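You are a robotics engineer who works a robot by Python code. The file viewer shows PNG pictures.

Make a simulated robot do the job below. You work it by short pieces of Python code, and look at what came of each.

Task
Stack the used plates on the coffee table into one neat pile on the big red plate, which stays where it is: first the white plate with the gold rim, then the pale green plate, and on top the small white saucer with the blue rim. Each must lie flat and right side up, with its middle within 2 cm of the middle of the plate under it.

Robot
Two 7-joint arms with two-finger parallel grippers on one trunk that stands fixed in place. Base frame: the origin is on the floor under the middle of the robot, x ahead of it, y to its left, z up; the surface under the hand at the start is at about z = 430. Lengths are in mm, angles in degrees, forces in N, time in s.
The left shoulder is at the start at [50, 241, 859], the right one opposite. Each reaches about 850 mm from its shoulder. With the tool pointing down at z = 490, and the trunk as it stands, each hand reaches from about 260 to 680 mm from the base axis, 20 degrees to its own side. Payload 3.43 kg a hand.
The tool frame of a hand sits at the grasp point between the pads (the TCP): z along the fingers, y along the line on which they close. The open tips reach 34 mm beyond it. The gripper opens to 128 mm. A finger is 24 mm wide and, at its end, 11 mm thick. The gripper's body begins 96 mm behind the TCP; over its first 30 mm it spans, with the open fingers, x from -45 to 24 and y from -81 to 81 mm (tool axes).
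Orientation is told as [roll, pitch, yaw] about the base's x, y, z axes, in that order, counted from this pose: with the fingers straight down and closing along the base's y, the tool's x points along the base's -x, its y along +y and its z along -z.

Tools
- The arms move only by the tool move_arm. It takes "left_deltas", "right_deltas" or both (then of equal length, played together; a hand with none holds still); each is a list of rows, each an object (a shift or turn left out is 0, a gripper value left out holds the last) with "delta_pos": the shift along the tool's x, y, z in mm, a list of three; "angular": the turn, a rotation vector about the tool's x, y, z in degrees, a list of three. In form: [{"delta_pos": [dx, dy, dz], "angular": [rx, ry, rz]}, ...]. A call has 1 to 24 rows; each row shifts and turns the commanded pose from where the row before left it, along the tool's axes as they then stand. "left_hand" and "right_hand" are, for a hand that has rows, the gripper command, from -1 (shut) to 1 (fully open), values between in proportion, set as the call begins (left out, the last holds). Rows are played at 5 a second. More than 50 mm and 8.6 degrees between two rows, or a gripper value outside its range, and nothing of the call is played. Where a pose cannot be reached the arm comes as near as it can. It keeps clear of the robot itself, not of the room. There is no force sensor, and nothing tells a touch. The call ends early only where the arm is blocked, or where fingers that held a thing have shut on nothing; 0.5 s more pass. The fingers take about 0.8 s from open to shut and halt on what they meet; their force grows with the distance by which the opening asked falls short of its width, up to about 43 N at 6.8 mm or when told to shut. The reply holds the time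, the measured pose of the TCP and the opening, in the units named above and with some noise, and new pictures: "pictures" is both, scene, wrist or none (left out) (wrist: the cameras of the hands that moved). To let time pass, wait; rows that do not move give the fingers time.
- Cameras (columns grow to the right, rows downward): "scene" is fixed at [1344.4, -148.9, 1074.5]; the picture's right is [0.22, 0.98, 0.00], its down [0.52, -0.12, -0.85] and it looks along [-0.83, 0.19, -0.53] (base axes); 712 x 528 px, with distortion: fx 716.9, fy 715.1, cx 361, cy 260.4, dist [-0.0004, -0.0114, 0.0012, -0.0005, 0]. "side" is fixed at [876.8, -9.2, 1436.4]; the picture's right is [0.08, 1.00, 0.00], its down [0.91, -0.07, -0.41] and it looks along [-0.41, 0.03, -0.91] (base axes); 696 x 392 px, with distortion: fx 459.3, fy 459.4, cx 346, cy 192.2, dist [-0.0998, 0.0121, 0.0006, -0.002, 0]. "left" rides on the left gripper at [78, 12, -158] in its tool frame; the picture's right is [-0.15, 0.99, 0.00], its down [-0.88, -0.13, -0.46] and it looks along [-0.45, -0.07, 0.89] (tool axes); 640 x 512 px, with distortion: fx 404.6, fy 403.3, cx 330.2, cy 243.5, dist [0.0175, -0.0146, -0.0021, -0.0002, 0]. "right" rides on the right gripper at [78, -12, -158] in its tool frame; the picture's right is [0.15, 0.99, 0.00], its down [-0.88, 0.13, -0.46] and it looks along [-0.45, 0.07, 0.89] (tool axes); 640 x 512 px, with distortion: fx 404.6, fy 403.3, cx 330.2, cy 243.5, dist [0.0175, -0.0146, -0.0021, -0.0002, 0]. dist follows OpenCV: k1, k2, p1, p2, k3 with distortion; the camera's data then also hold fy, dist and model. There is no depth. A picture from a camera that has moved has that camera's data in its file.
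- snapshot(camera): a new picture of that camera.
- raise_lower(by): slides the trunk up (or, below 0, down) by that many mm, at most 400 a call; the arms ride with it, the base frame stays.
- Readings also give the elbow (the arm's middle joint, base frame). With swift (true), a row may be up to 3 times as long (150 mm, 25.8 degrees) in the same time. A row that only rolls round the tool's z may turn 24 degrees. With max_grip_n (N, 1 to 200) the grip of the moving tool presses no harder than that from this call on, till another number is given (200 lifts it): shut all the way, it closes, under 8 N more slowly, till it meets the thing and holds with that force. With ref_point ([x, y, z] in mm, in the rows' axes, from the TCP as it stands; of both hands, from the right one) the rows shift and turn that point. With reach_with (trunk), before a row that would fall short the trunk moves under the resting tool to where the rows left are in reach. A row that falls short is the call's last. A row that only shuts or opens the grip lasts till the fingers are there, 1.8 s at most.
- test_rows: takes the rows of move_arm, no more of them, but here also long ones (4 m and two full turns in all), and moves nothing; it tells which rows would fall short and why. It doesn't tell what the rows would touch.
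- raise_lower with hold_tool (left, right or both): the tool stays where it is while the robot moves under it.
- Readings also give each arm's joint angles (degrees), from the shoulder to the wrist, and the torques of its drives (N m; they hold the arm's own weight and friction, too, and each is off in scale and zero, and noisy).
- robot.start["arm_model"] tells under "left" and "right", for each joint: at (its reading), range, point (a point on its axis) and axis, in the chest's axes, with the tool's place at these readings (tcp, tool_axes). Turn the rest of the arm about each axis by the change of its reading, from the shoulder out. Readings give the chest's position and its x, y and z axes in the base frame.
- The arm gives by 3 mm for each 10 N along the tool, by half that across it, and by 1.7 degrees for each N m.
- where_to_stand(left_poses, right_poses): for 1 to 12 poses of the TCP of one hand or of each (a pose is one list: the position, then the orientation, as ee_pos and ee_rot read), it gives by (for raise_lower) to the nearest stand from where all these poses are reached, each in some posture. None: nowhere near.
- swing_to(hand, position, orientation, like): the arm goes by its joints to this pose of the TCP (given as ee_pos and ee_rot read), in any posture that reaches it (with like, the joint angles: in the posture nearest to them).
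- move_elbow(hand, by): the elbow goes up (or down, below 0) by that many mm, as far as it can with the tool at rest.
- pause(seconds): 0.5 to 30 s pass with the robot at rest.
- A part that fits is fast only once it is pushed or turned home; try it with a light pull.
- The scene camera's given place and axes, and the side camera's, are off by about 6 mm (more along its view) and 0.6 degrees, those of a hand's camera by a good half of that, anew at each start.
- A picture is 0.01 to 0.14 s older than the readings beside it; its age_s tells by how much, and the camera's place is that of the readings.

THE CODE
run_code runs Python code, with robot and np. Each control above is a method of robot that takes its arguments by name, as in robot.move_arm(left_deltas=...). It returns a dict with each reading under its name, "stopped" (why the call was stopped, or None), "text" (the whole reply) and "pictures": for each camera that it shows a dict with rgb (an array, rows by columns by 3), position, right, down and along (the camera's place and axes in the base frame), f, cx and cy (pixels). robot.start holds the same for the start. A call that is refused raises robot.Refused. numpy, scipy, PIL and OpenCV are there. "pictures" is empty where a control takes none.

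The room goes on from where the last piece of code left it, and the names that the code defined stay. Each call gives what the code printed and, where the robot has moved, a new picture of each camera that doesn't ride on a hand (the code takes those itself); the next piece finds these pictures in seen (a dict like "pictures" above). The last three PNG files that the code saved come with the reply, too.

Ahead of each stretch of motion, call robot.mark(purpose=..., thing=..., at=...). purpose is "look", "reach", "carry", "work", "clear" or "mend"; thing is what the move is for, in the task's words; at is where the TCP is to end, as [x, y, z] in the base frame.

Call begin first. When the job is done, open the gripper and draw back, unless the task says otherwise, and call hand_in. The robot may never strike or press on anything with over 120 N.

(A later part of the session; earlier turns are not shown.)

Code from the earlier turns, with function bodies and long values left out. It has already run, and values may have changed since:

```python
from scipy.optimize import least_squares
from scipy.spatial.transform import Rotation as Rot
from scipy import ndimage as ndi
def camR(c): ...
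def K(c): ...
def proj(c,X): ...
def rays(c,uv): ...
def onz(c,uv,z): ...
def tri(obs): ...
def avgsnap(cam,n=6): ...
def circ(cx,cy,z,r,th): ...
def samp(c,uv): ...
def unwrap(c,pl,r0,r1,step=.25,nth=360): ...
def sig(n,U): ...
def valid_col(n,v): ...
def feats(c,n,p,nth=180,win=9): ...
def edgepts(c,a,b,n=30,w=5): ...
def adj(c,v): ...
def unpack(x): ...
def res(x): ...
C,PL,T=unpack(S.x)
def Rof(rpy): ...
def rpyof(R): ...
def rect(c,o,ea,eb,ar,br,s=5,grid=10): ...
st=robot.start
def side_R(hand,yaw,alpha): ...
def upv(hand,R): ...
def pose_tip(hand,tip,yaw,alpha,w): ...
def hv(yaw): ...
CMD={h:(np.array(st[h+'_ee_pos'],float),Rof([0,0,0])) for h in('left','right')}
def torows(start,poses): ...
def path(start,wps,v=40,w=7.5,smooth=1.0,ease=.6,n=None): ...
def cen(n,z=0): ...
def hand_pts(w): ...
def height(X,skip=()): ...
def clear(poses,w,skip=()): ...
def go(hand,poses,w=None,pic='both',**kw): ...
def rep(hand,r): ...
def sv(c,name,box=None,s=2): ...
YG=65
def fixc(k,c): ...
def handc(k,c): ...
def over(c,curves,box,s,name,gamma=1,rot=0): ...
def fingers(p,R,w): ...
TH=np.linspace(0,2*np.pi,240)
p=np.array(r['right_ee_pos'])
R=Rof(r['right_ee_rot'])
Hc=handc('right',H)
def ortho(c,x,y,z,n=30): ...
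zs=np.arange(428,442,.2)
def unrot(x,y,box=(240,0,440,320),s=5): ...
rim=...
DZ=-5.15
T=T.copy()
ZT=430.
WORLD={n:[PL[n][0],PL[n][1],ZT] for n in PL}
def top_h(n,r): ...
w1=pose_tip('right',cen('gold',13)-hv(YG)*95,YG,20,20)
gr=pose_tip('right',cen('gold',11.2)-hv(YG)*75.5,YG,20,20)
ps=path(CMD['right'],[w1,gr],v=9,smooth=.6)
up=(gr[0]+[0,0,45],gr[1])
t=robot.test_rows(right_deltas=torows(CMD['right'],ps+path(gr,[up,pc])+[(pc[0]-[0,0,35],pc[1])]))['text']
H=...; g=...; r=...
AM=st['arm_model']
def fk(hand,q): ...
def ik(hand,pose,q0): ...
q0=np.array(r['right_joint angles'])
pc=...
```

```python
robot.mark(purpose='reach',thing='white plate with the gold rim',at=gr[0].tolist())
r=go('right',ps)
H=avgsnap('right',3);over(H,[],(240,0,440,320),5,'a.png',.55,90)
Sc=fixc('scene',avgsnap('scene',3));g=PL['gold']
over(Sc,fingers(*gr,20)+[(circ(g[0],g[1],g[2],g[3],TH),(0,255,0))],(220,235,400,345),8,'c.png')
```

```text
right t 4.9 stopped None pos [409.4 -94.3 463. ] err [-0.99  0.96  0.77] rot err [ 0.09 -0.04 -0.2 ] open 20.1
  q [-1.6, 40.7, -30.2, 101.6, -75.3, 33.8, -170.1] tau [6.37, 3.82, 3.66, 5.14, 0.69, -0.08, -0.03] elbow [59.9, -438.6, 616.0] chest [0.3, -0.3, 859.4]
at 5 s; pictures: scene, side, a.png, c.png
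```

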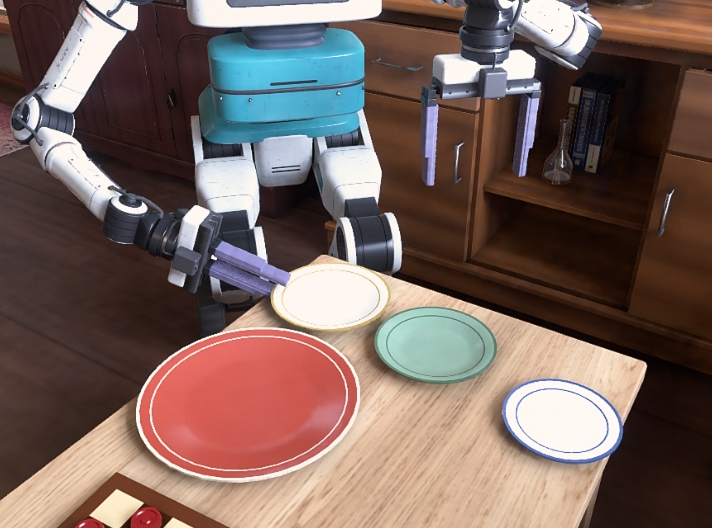

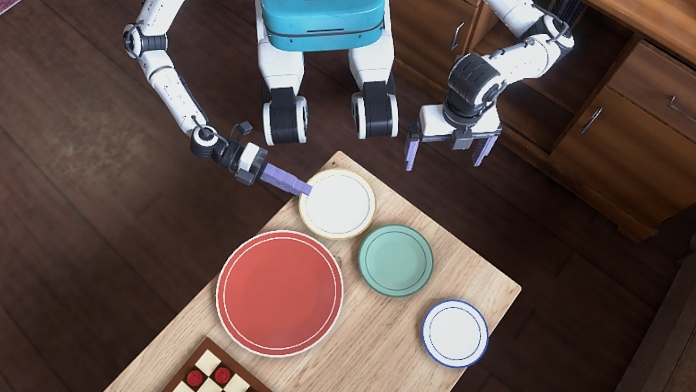

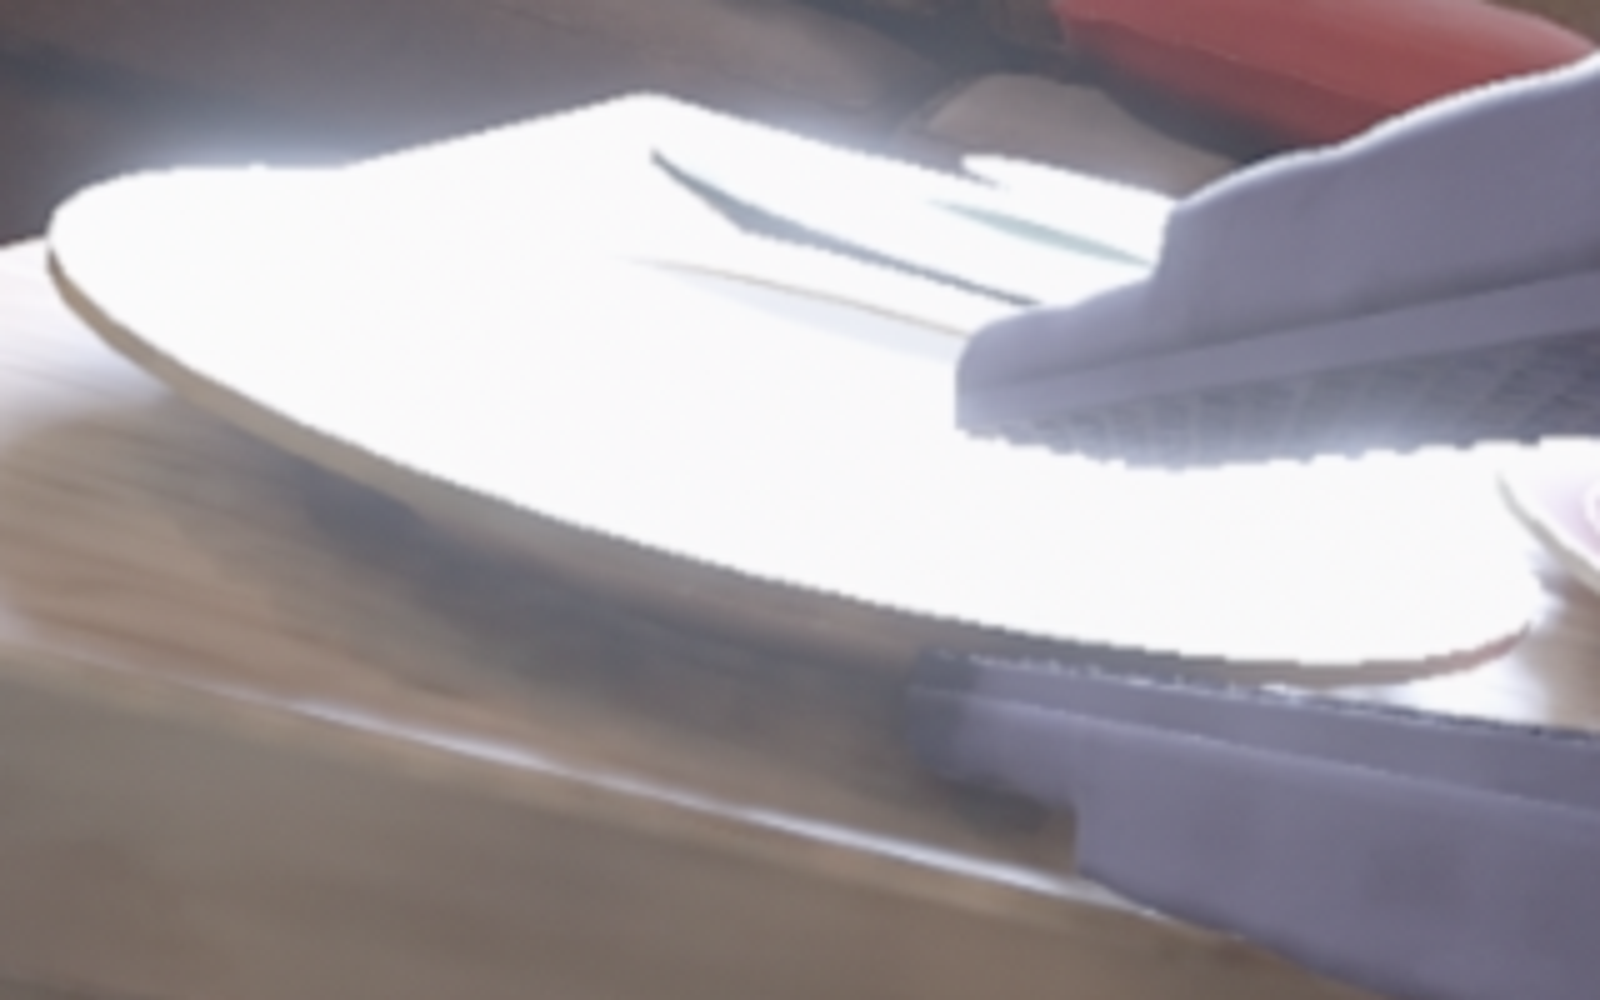

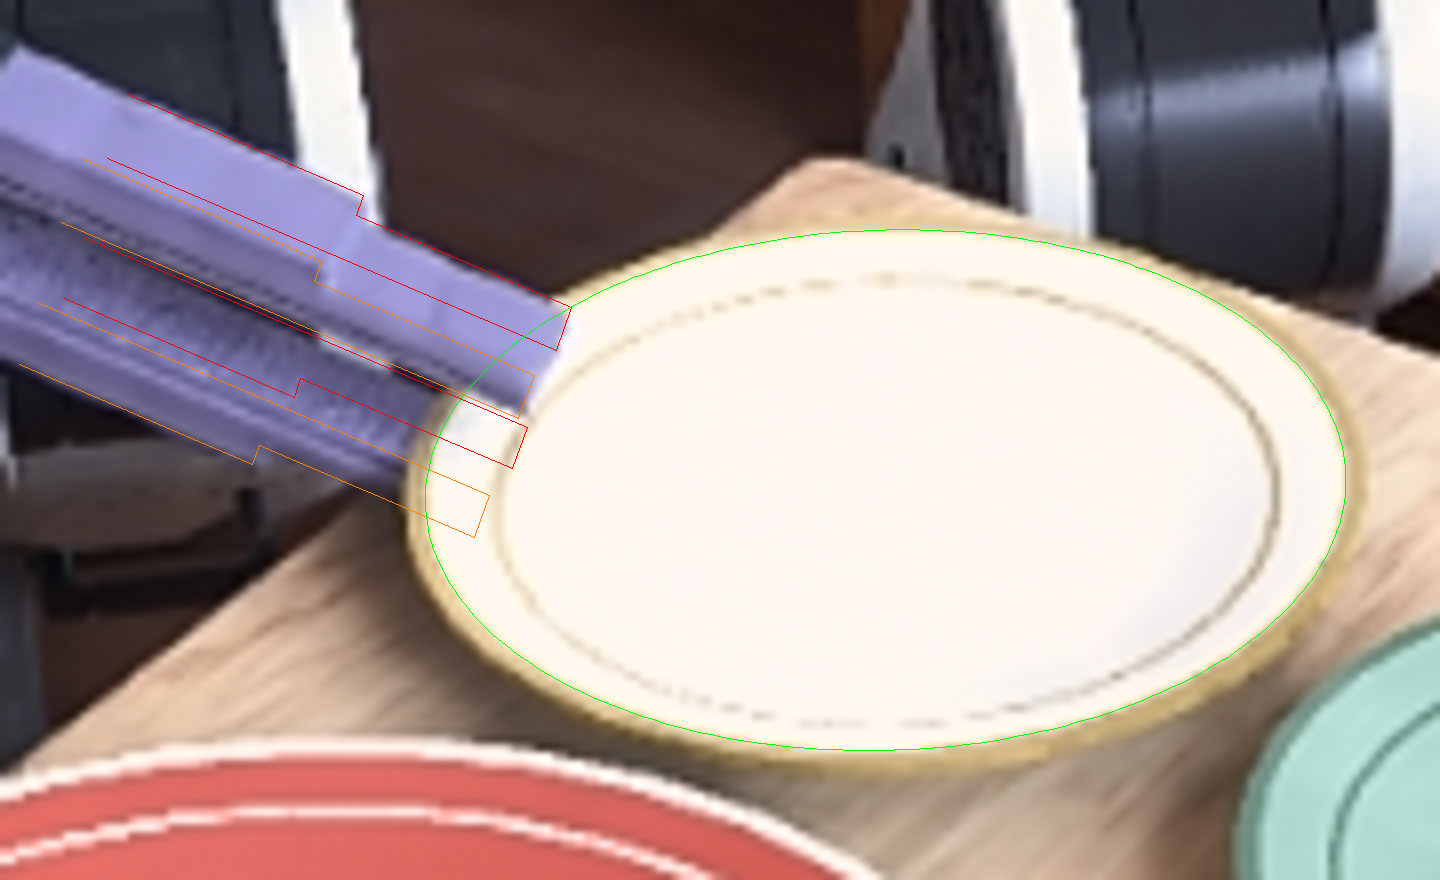

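```python
def ring(n,pose,which,th):
    p=PL[n];z,rad=(p[4],p[5]) if which=='L' else (p[2],p[3])
    return pose[0]+circ(0,0,z-ZT,rad,th)@pose[1].T
def localcam(c,pose):
    d=dict(c);d['position']=pose[1].T@(c['position']-pose[0]);d['right'],d['down'],d['along']=camR(c)@pose[1];return d
def fitplate(n,pose,cs,it=4):
    "pose of a plate's base (centre, axes) from its rings in the pictures cs"
    p=PL[n]
    for i in range(it):
        ob=[feats(localcam(c,pose),n,[0,0,p[2]-ZT-1.5,p[3]+3.5]) for c in cs]
        mk=lambda v:(pose[0]+v[:3],Rot.from_rotvec(np.radians([v[3],v[4],0])).as_matrix()@pose[1])
        def f(v):
            o=[]
            for c,(L,E) in zip(cs,ob):
                lc=localcam(c,mk(v))
                for uv,z,rad in((L,p[4],p[5]),(E,p[2],p[3])):
                    if len(uv): X=onz(lc,uv,z-ZT);o.append(np.hypot(X[:,0],X[:,1])-rad)
            return np.concatenate(o)
        s=least_squares(f,np.zeros(5),loss='cauchy',f_scale=2 if i<2 else .7);pose=mk(s.x)
    nrm=pose[1][:,2]
    print(n,'base',pose[0],'tilt %.1f towards %.0f'%(np.degrees(np.arccos(nrm[2])),np.degrees(np.arctan2(nrm[1],nrm[0]))),'n',len(s.fun),'med res %.2f'%np.median(abs(s.fun)))
    return pose
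def fixed(): return [fixc(k,avgsnap(k,3)) for k in('scene','side')]
r=go('right',[gr],0)
cs=fixed();gp=fitplate('gold',(cen('gold',2),np.eye(3)),cs)
H=avgsnap('right',3);over(H,[],(240,0,440,320),5,'a.png',.55,90)
over(cs[0],fingers(*gr,3)+[(ring('gold',gp,'E',TH),(0,255,0))],(220,235,400,345),8,'c.png')
```

```text
right t 6.7 stopped None pos [409.7 -93.9 463.2] err [-0.69  1.36  0.97] rot err [-0.23  0.22 -0.1 ] open 3.1
  q [-1.2, 41.0, -30.7, 101.9, -76.1, 33.5, -168.9] tau [6.28, 4.03, 4.34, 6.07, 1.07, -0.27, 0.0] elbow [62.0, -437.7, 617.6] chest [0.4, -0.3, 859.4]
gold base [455.06   0.98 433.66] tilt 2.3 towards 46 n 550 med res 0.24
at 7 s; pictures: scene, side, a.png, c.png
```

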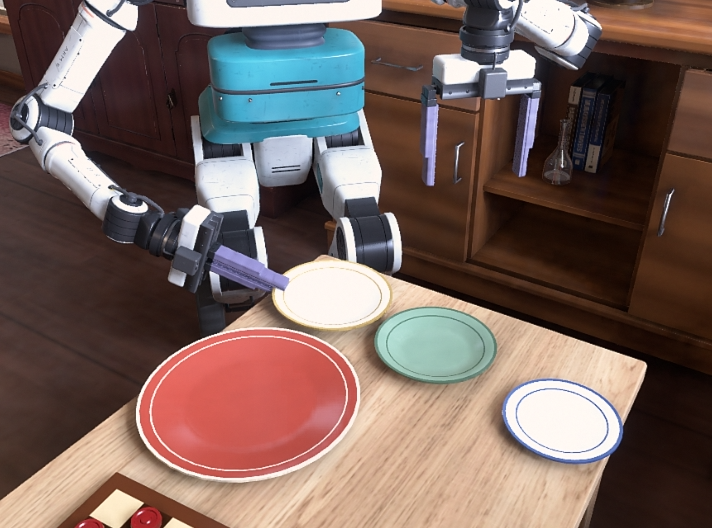

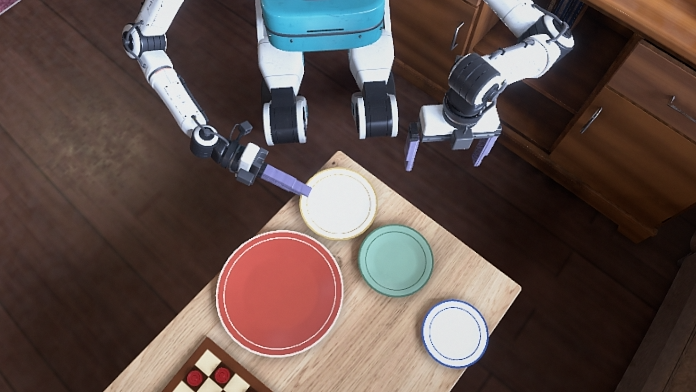

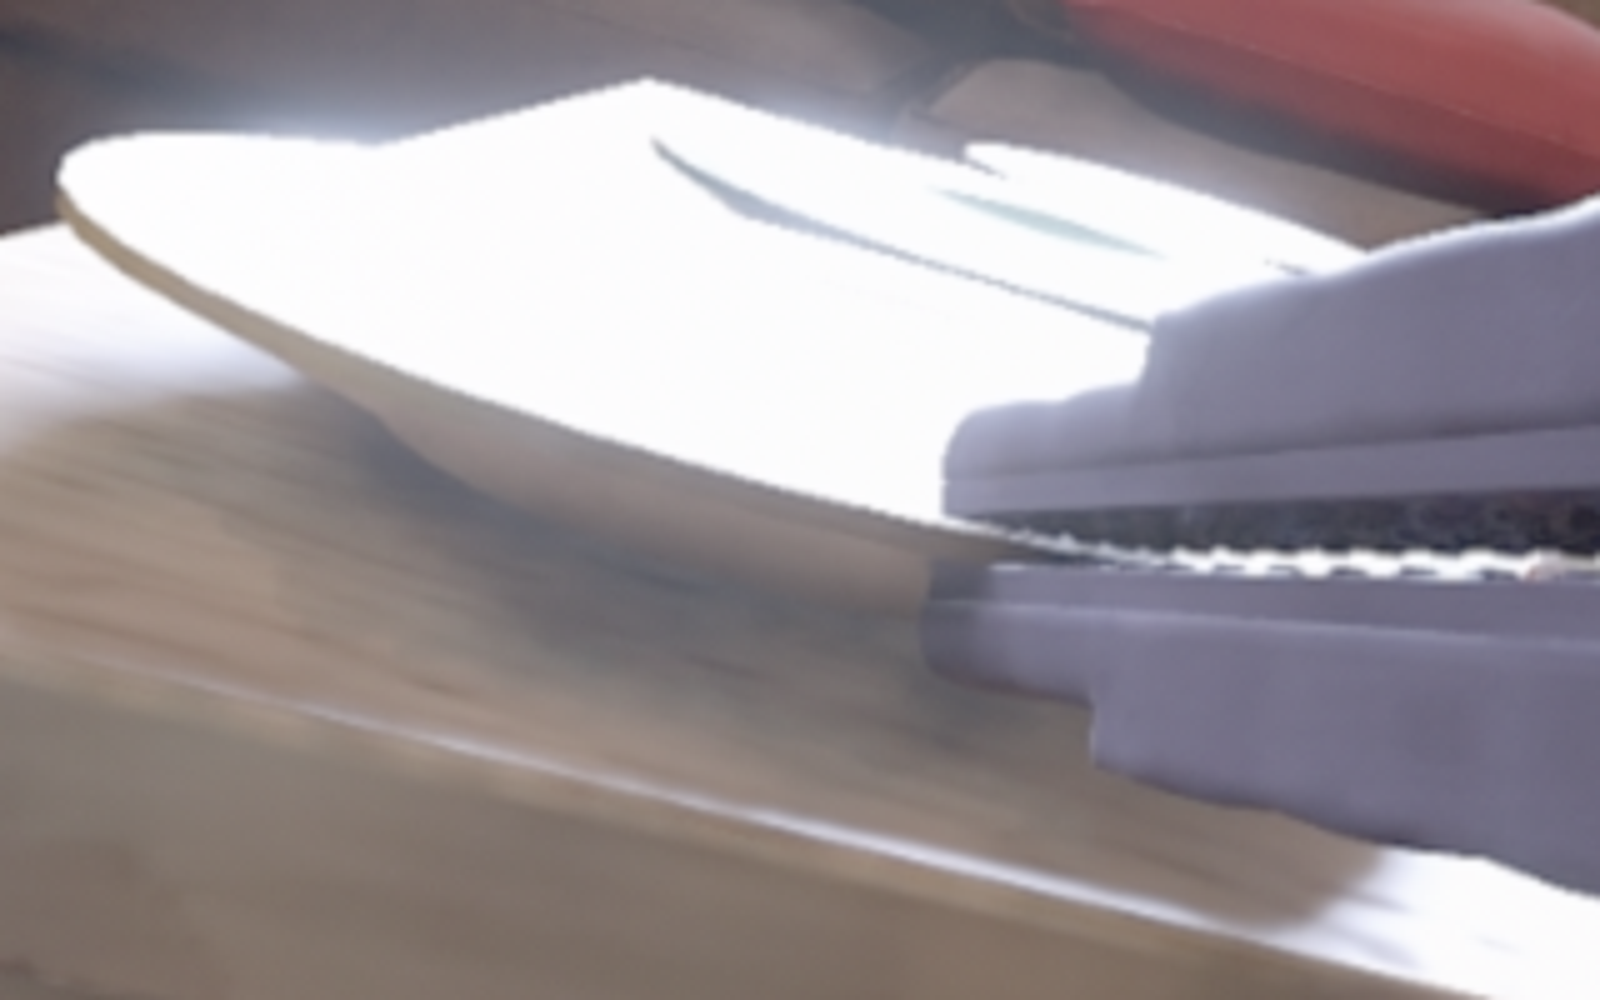

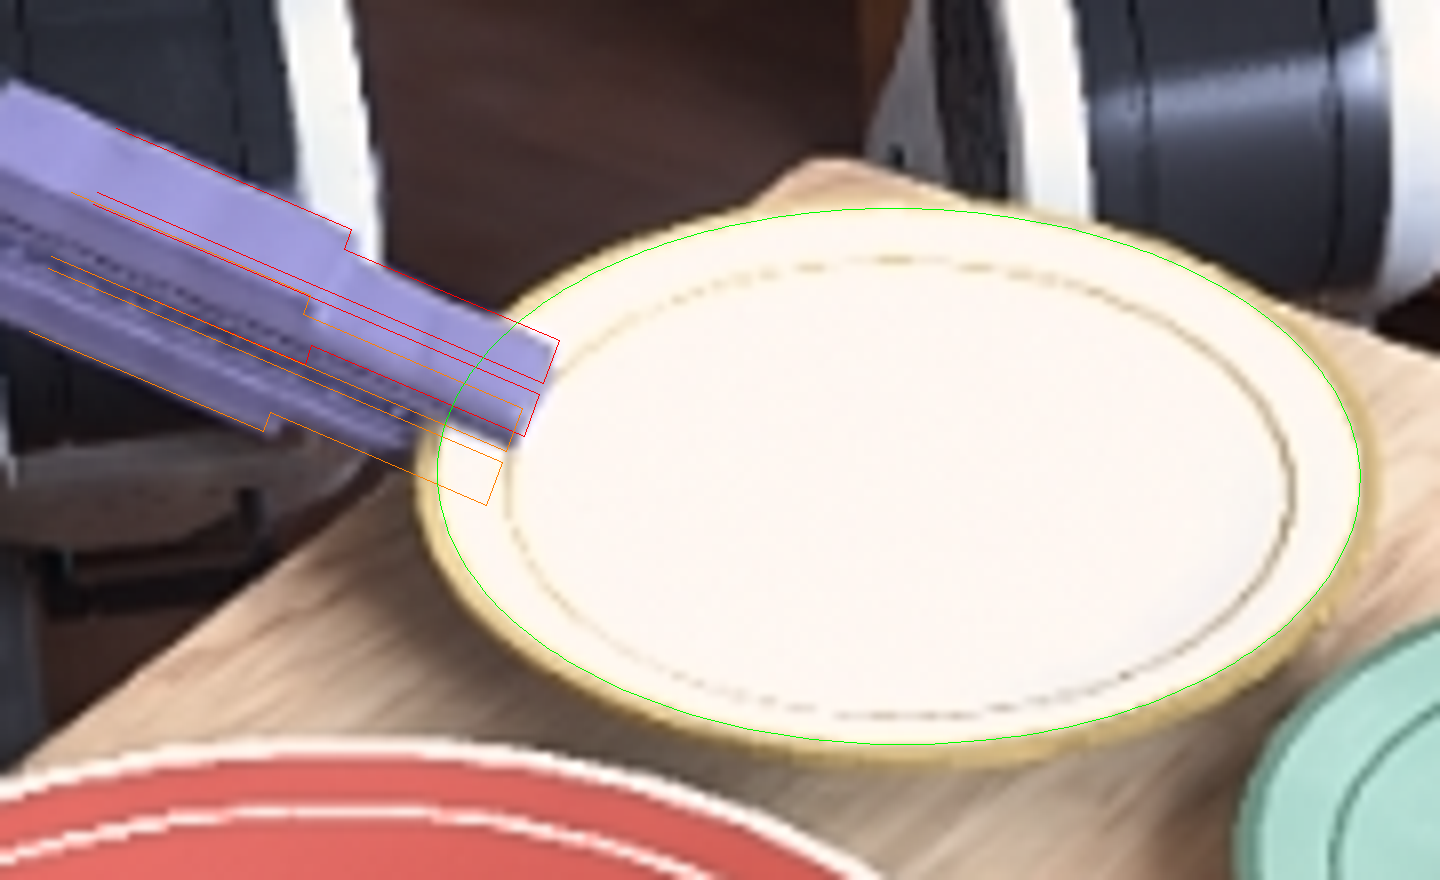

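```python
def inhand(hand,pp): p,R=CMD[hand];return R.T@(pp[0]-p),R.T@pp[1]
def hand_for(hand,rel,base,yaw,alpha):
    R=side_R(hand,yaw,alpha);return np.array(base)-R@rel[0],R
def plate_at(pose,rel): return pose[0]+pose[1]@rel[0],pose[1]@rel[1]
rel=inhand('right',gp)
up=(gr[0]+[8,-8,42],gr[1])
ab=hand_for('right',rel,cen('red',48),40,20);lo=hand_for('right',rel,cen('red',28),40,20)
ps=path(CMD['right'],[up,ab,lo],v=30,smooth=.9)
print(np.array([plate_at(q,rel)[0] for q in ps]))
t=robot.test_rows(right_deltas=torows(CMD['right'],ps+[(lo[0]-[0,0,18],lo[1])]))['text'];print(len(ps),t)
if 'every row' in t:
    robot.mark(purpose='carry',thing='white plate with the gold rim',at=(lo[0]-[0,0,16]).tolist())
    r=go('right',ps)
    cs=fixed();gp=fitplate('gold',plate_at(CMD['right'],rel),cs)
    H=avgsnap('right',3);over(H,[],(240,0,440,360),4,'a.png',.7,90)
    over(cs[0],fingers(*CMD['right'],3)+[(ring('gold',gp,'E',TH),(0,255,0))],(110,280,380,500),5,'c.png')
```

```text
[[ 457.85   -1.78  447.84]
 [ 466.46   -8.82  469.41]
 [ 491.71  -25.93  475.91]
 [ 522.16  -46.63  476.38]
 [ 552.43  -67.82  476.76]
 [ 582.38  -89.43  477.13]
 [ 611.99 -111.42  477.5 ]
 [ 639.37 -132.33  475.94]
 [ 649.17 -139.95  465.36]
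 [ 650.63 -141.09  458.  ]]
10 every row is in reach
right t 9.3 stopped None pos [ 568.9 -208.8  484.8] err [-0.57  0.62 -1.77] rot err [ 0.01  0.14 -0.1 ] open 3.0
  q [11.5, 40.3, -27.2, 87.6, -81.3, 23.5, -152.4] tau [10.92, 5.86, 5.15, 6.14, 0.59, -0.9, 0.06] elbow [116.4, -434.5, 626.7] chest [0.5, -0.3, 859.4]
gold base [ 648.46 -140.31  457.44] tilt 2.0 towards 12 n 667 med res 0.18
at 9 s; pictures: scene, side, a.png, c.png
```

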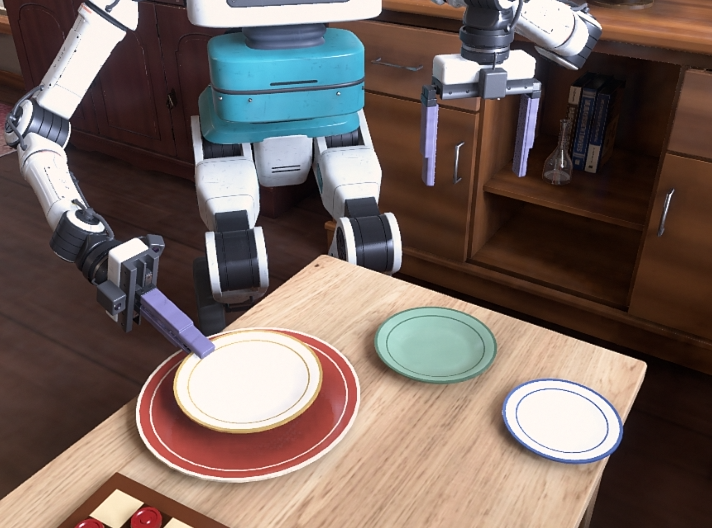

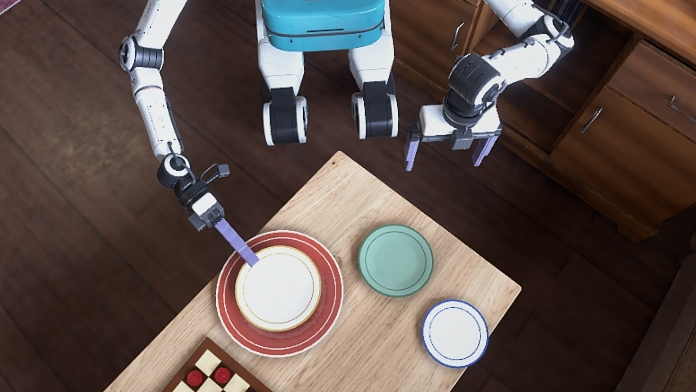

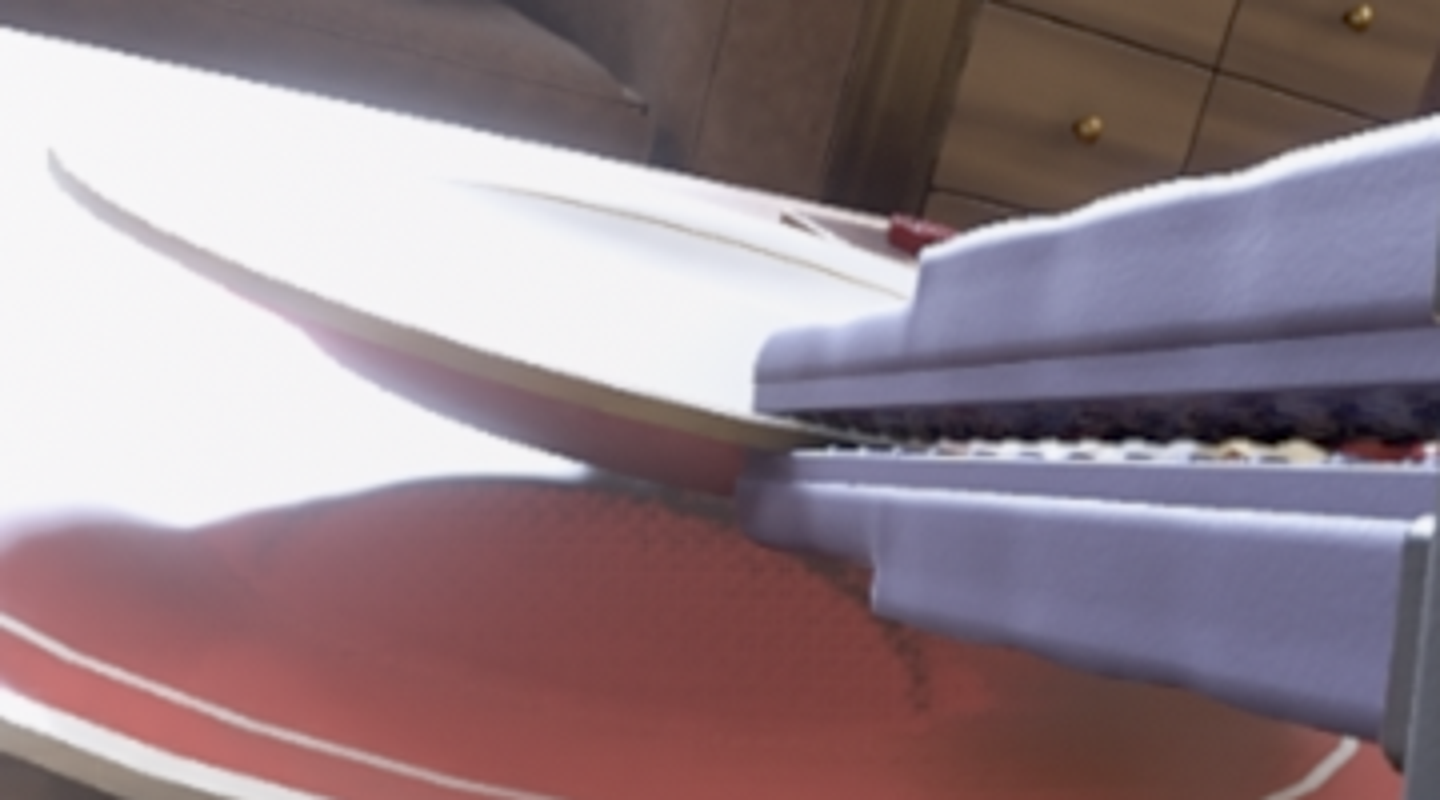

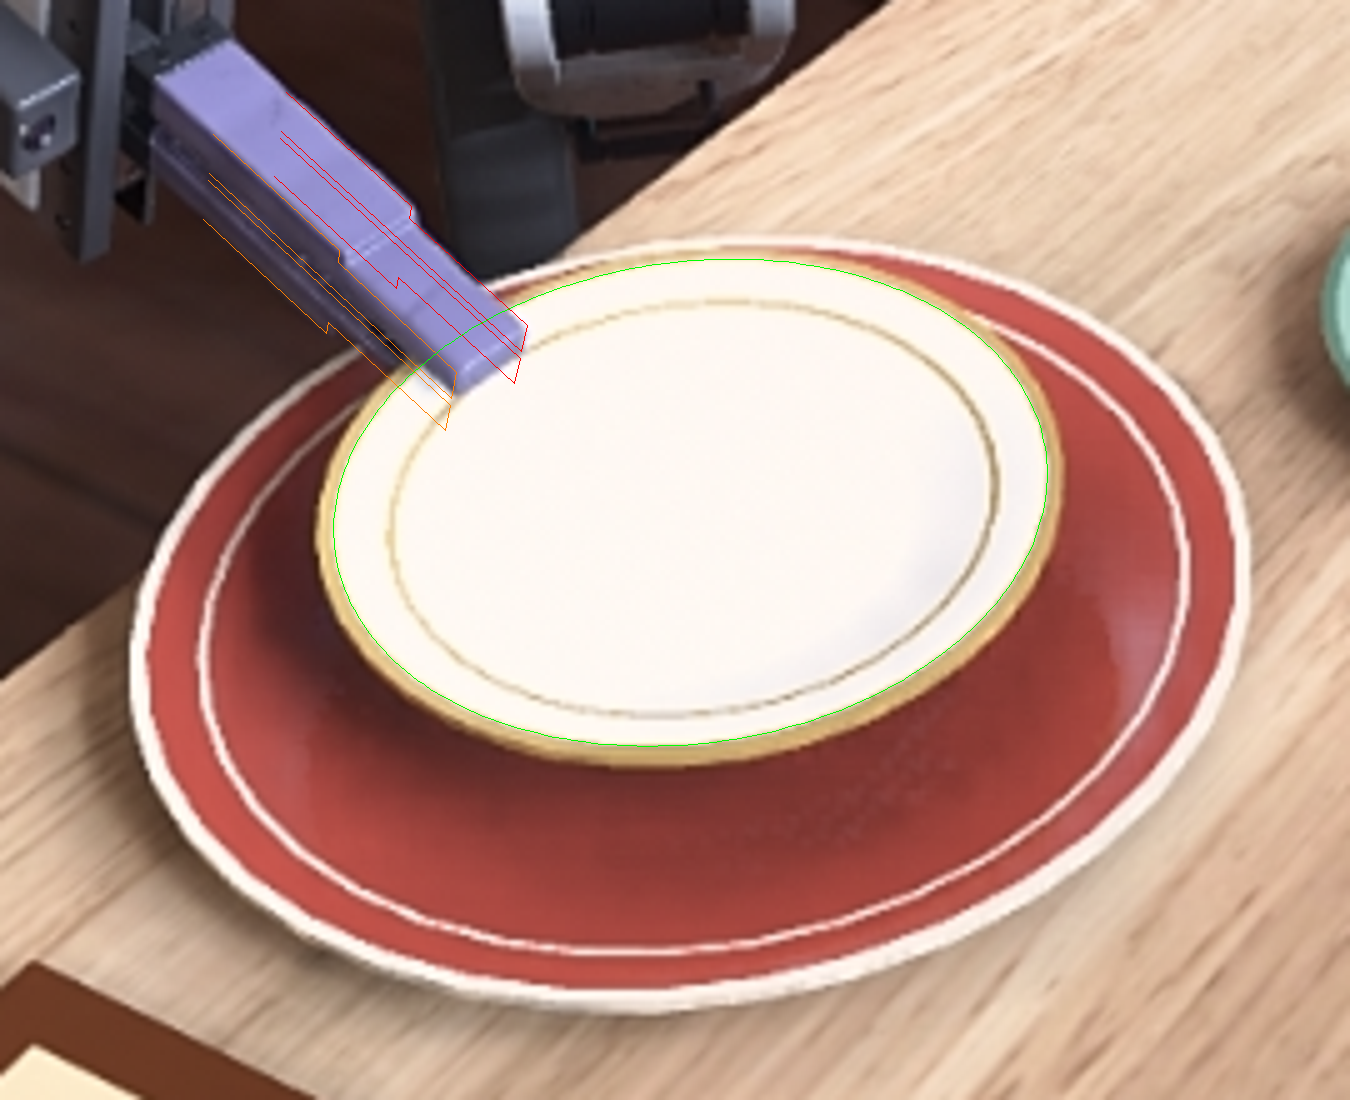

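```python
rel=inhand('right',gp)
dn=hand_for('right',rel,cen('red',11.2)+1.5*hv(40),40,20)
robot.mark(purpose='carry',thing='white plate with the gold rim',at=dn[0].tolist())
r=go('right',path(CMD['right'],[dn],n=3))
cs=fixed();gp=fitplate('gold',plate_at(CMD['right'],rel),cs)
out=(dn[0]-hv(40)*34+[0,0,9],dn[1])
robot.mark(purpose='clear',thing='white plate with the gold rim',at=out[0].tolist())
r=go('right',[dn],18)
cs=fixed();gp=fitplate('gold',(cen('red',9),np.eye(3)),cs)
H=avgsnap('right',3);over(H,[],(240,0,440,360),4,'a.png',.7,90)
over(cs[0],fingers(*CMD['right'],18)+[(ring('gold',gp,'E',TH),(0,255,0))],(110,280,380,500),5,'c.png')
```

```text
right t 10.2 stopped None pos [ 572.1 -208.2  468.7] err [-0.68  1.04 -1.62] rot err [ 0.01  0.14 -0.1 ] open 3.0
  q [11.5, 37.2, -26.0, 83.7, -78.8, 25.0, -158.2] tau [11.25, 5.35, 4.73, 6.18, 0.64, -0.72, 0.07] elbow [118.4, -422.7, 613.6] chest [0.5, -0.3, 859.4]
gold base [ 652.13 -139.73  440.32] tilt 2.0 towards 21 n 666 med res 0.17
right t 11.6 stopped None pos [ 572.3 -208.1  468.8] err [-0.48  1.14 -1.52] rot err [ 0.01  0.14 -0.1 ] open 18.1
  q [11.6, 37.2, -26.0, 83.6, -78.9, 25.0, -158.1] tau [8.77, 4.98, 4.3, 4.93, 0.5, -0.33, -0.02] elbow [118.4, -422.7, 613.6] chest [0.3, -0.3, 859.4]
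gold base [ 652.44 -140.02  437.87] tilt 0.0 towards 67 n 684 med res 0.18
at 12 s; pictures: scene, side, a.png, c.png
```

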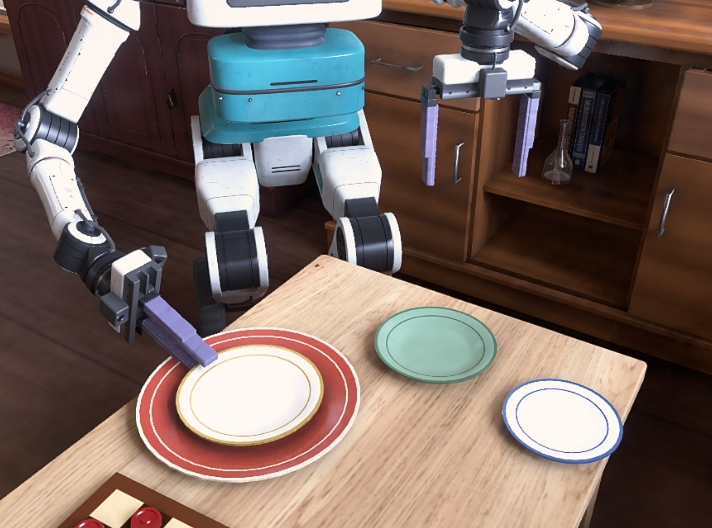

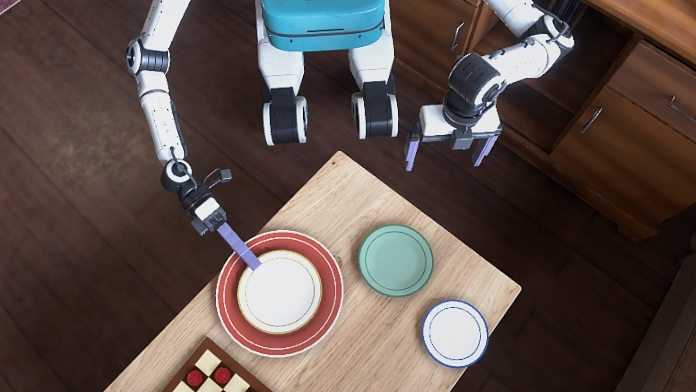

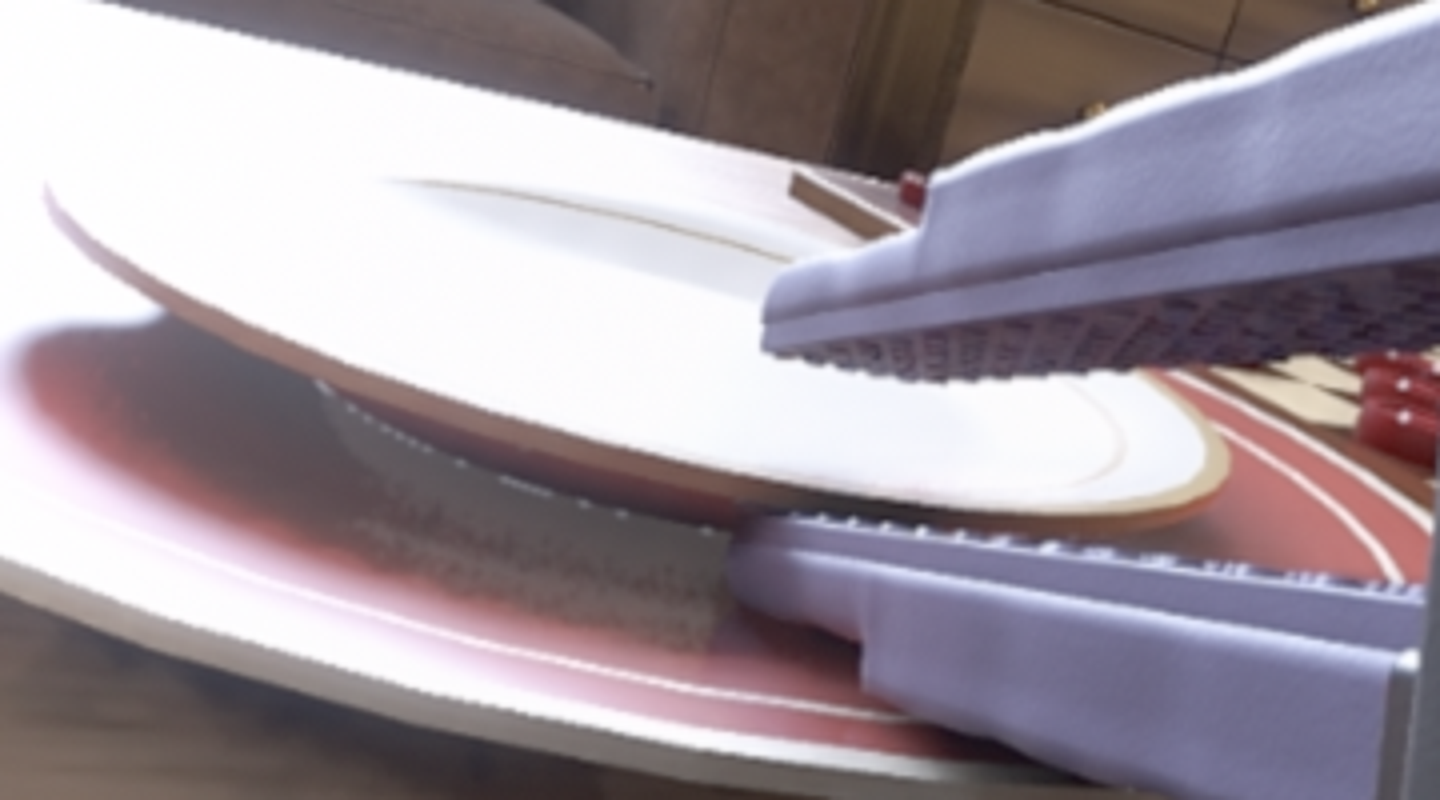

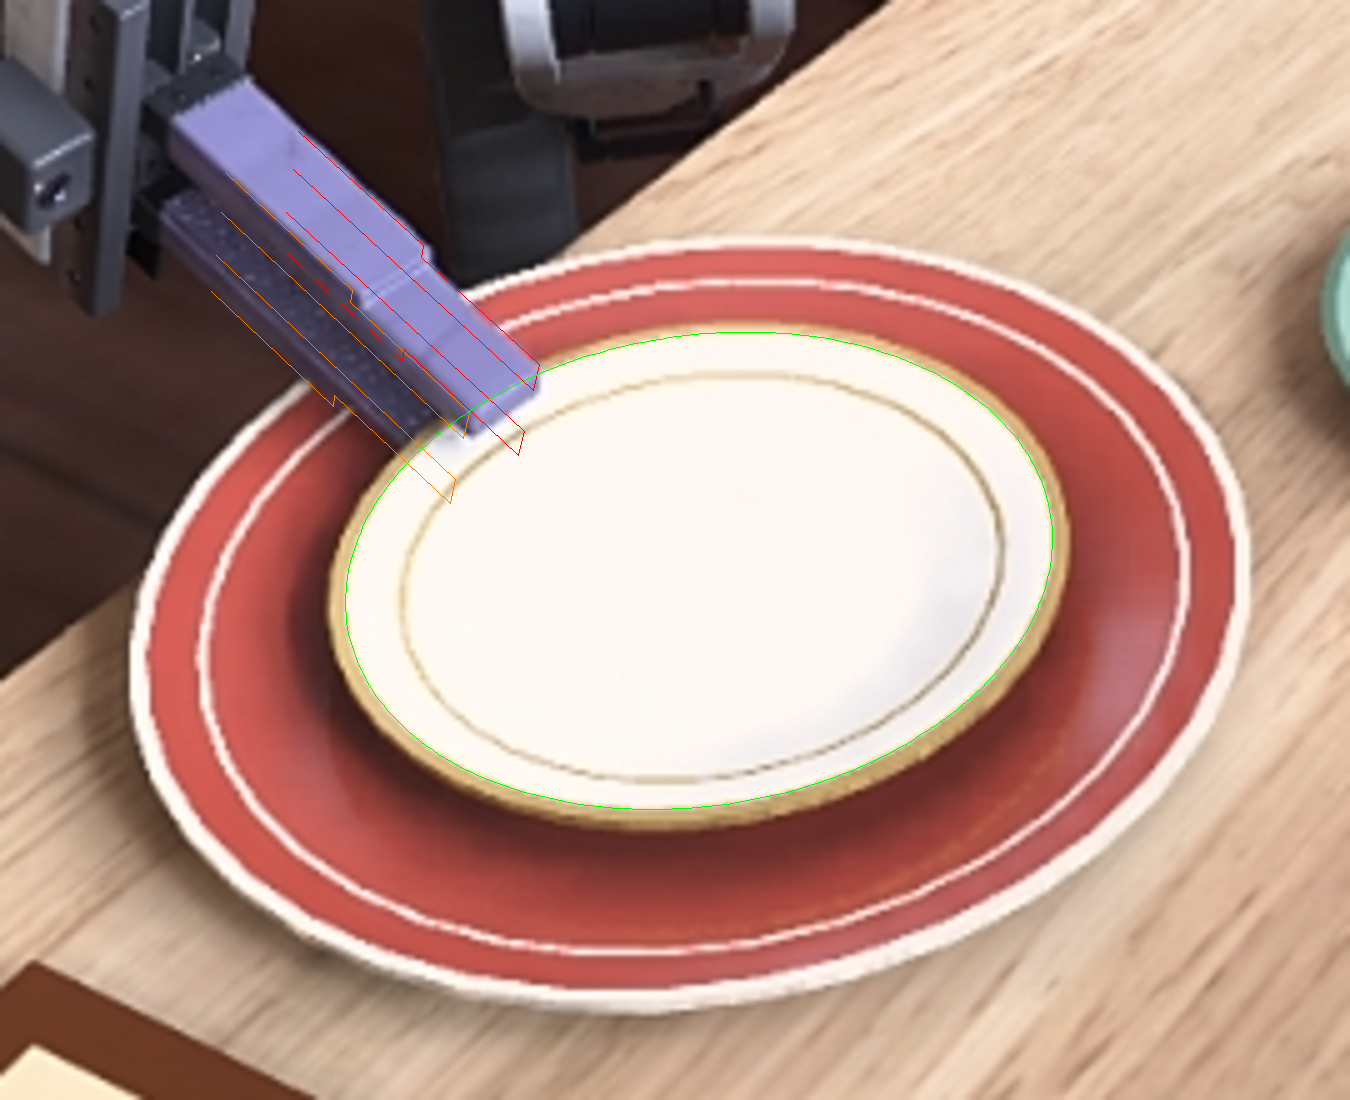

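```python
park=(dn[0]-hv(40)*125+[0,0,55],dn[1])
ps=[(dn[0]-hv(40)*d+[0,0,z],dn[1]) for d,z in[(7,1.6),(20,5),(42,13),(72,28),(102,44),(119,52)]]+[park]
print(robot.test_rows(right_deltas=torows(CMD['right'],ps))['text'])
robot.mark(purpose='clear',thing='white plate with the gold rim',at=park[0].tolist())
r=go('right',ps)
cs=fixed();gp=fitplate('gold',gp,cs);rp=fitplate('red',(cen('red'),np.eye(3)),cs);fitplate('green',(cen('green'),np.eye(3)),cs)
WORLD['gold']=list(gp[0])
YE=-40
pre=pose_tip('left',cen('green',16)-hv(YE)*96,YE,21,20)
ps=path(CMD['left'],[(pre[0]-hv(YE)*22+[0,0,35],pre[1]),pre])
gr=pose_tip('left',cen('green',11.2)-hv(YE)*68,YE,21,20)
pc=pose_tip('left',cen('red',70)-hv(-35)*68,-35,21,4)
print(len(ps),clear(ps,20))
t=robot.test_rows(left_deltas=torows(CMD['left'],ps+[gr,(gr[0]+[0,0,50],gr[1]),pc,(pc[0]-[0,0,40],pc[1])]))['text'];print(t)
if 'every row' in t:
    robot.mark(purpose='reach',thing='pale green plate',at=gr[0].tolist())
    r=go('left',ps,20)
    H=avgsnap('left',3);cs=fixed();g=PL['green']
    cv=fingers(*CMD['left'],20)+[(circ(g[0],g[1],450.6,83.7,TH),(0,255,0))]
    over(H,cv,(220,0,420,360),4,'a.png',.7,-90)
    over(cs[0],cv,(350,240,530,400),7,'c.png')
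    sv(H,'b.png')
```

```text
every row is in reach
right t 13.4 stopped None pos [ 475.5 -290.4  525.1] err [-1.53 -0.81 -0.22] rot err [-0.06  0.08 -0.1 ] open 18.1
  q [-15.9, 53.0, -4.1, 104.0, -65.4, 27.0, -162.2] tau [5.56, 7.84, 4.77, 4.1, 0.53, -0.22, -0.02] elbow [20.0, -487.5, 674.3] chest [0.3, -0.3, 859.4]
gold base [ 652.44 -140.03  437.88] tilt 0.1 towards 75 n 690 med res 0.18
red base [ 650.64 -141.07  430.01] tilt 0.0 towards 85 n 720 med res 0.16
green base [601.53 118.2  429.97] tilt 0.0 towards 39 n 718 med res 0.16
14 {'tip': array([617. , 179.9, 166.7, 155.4, 142.7, 130. , 108.4,  90. ,  74.6,  62.6,  51. ,  34.9,  15.3,   5.7]), 'finger': array([234.9, 225.2, 214.3, 203.1, 191.7, 179.9, 167.8, 155.2, 527.7, 511.6, 495.7,  96.3,  76.3,  66.7]), 'body': array([320. , 309.7, 304.8, 297.2, 285.9, 625.9, 600.2, 574.3, 548.6, 523.2, 498.2, 471.8, 450.1, 440.3])}
every row is in reach
left t 16.6 stopped None pos [506.7 197.7 467.8] err [ 0.25 -0.32  0.28] rot err [-0.22  0.05  0.  ] open 20.1
  q [2.2, 46.4, -30.6, 97.5, 100.3, -14.2, 27.4] tau [7.01, 5.15, 4.98, 7.61, 0.07, 0.5, 0.01] elbow [75.7, 456.4, 638.3] chest [0.3, -0.3, 859.9]
at 17 s; pictures: scene, side, a.png, c.png, b.png
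```

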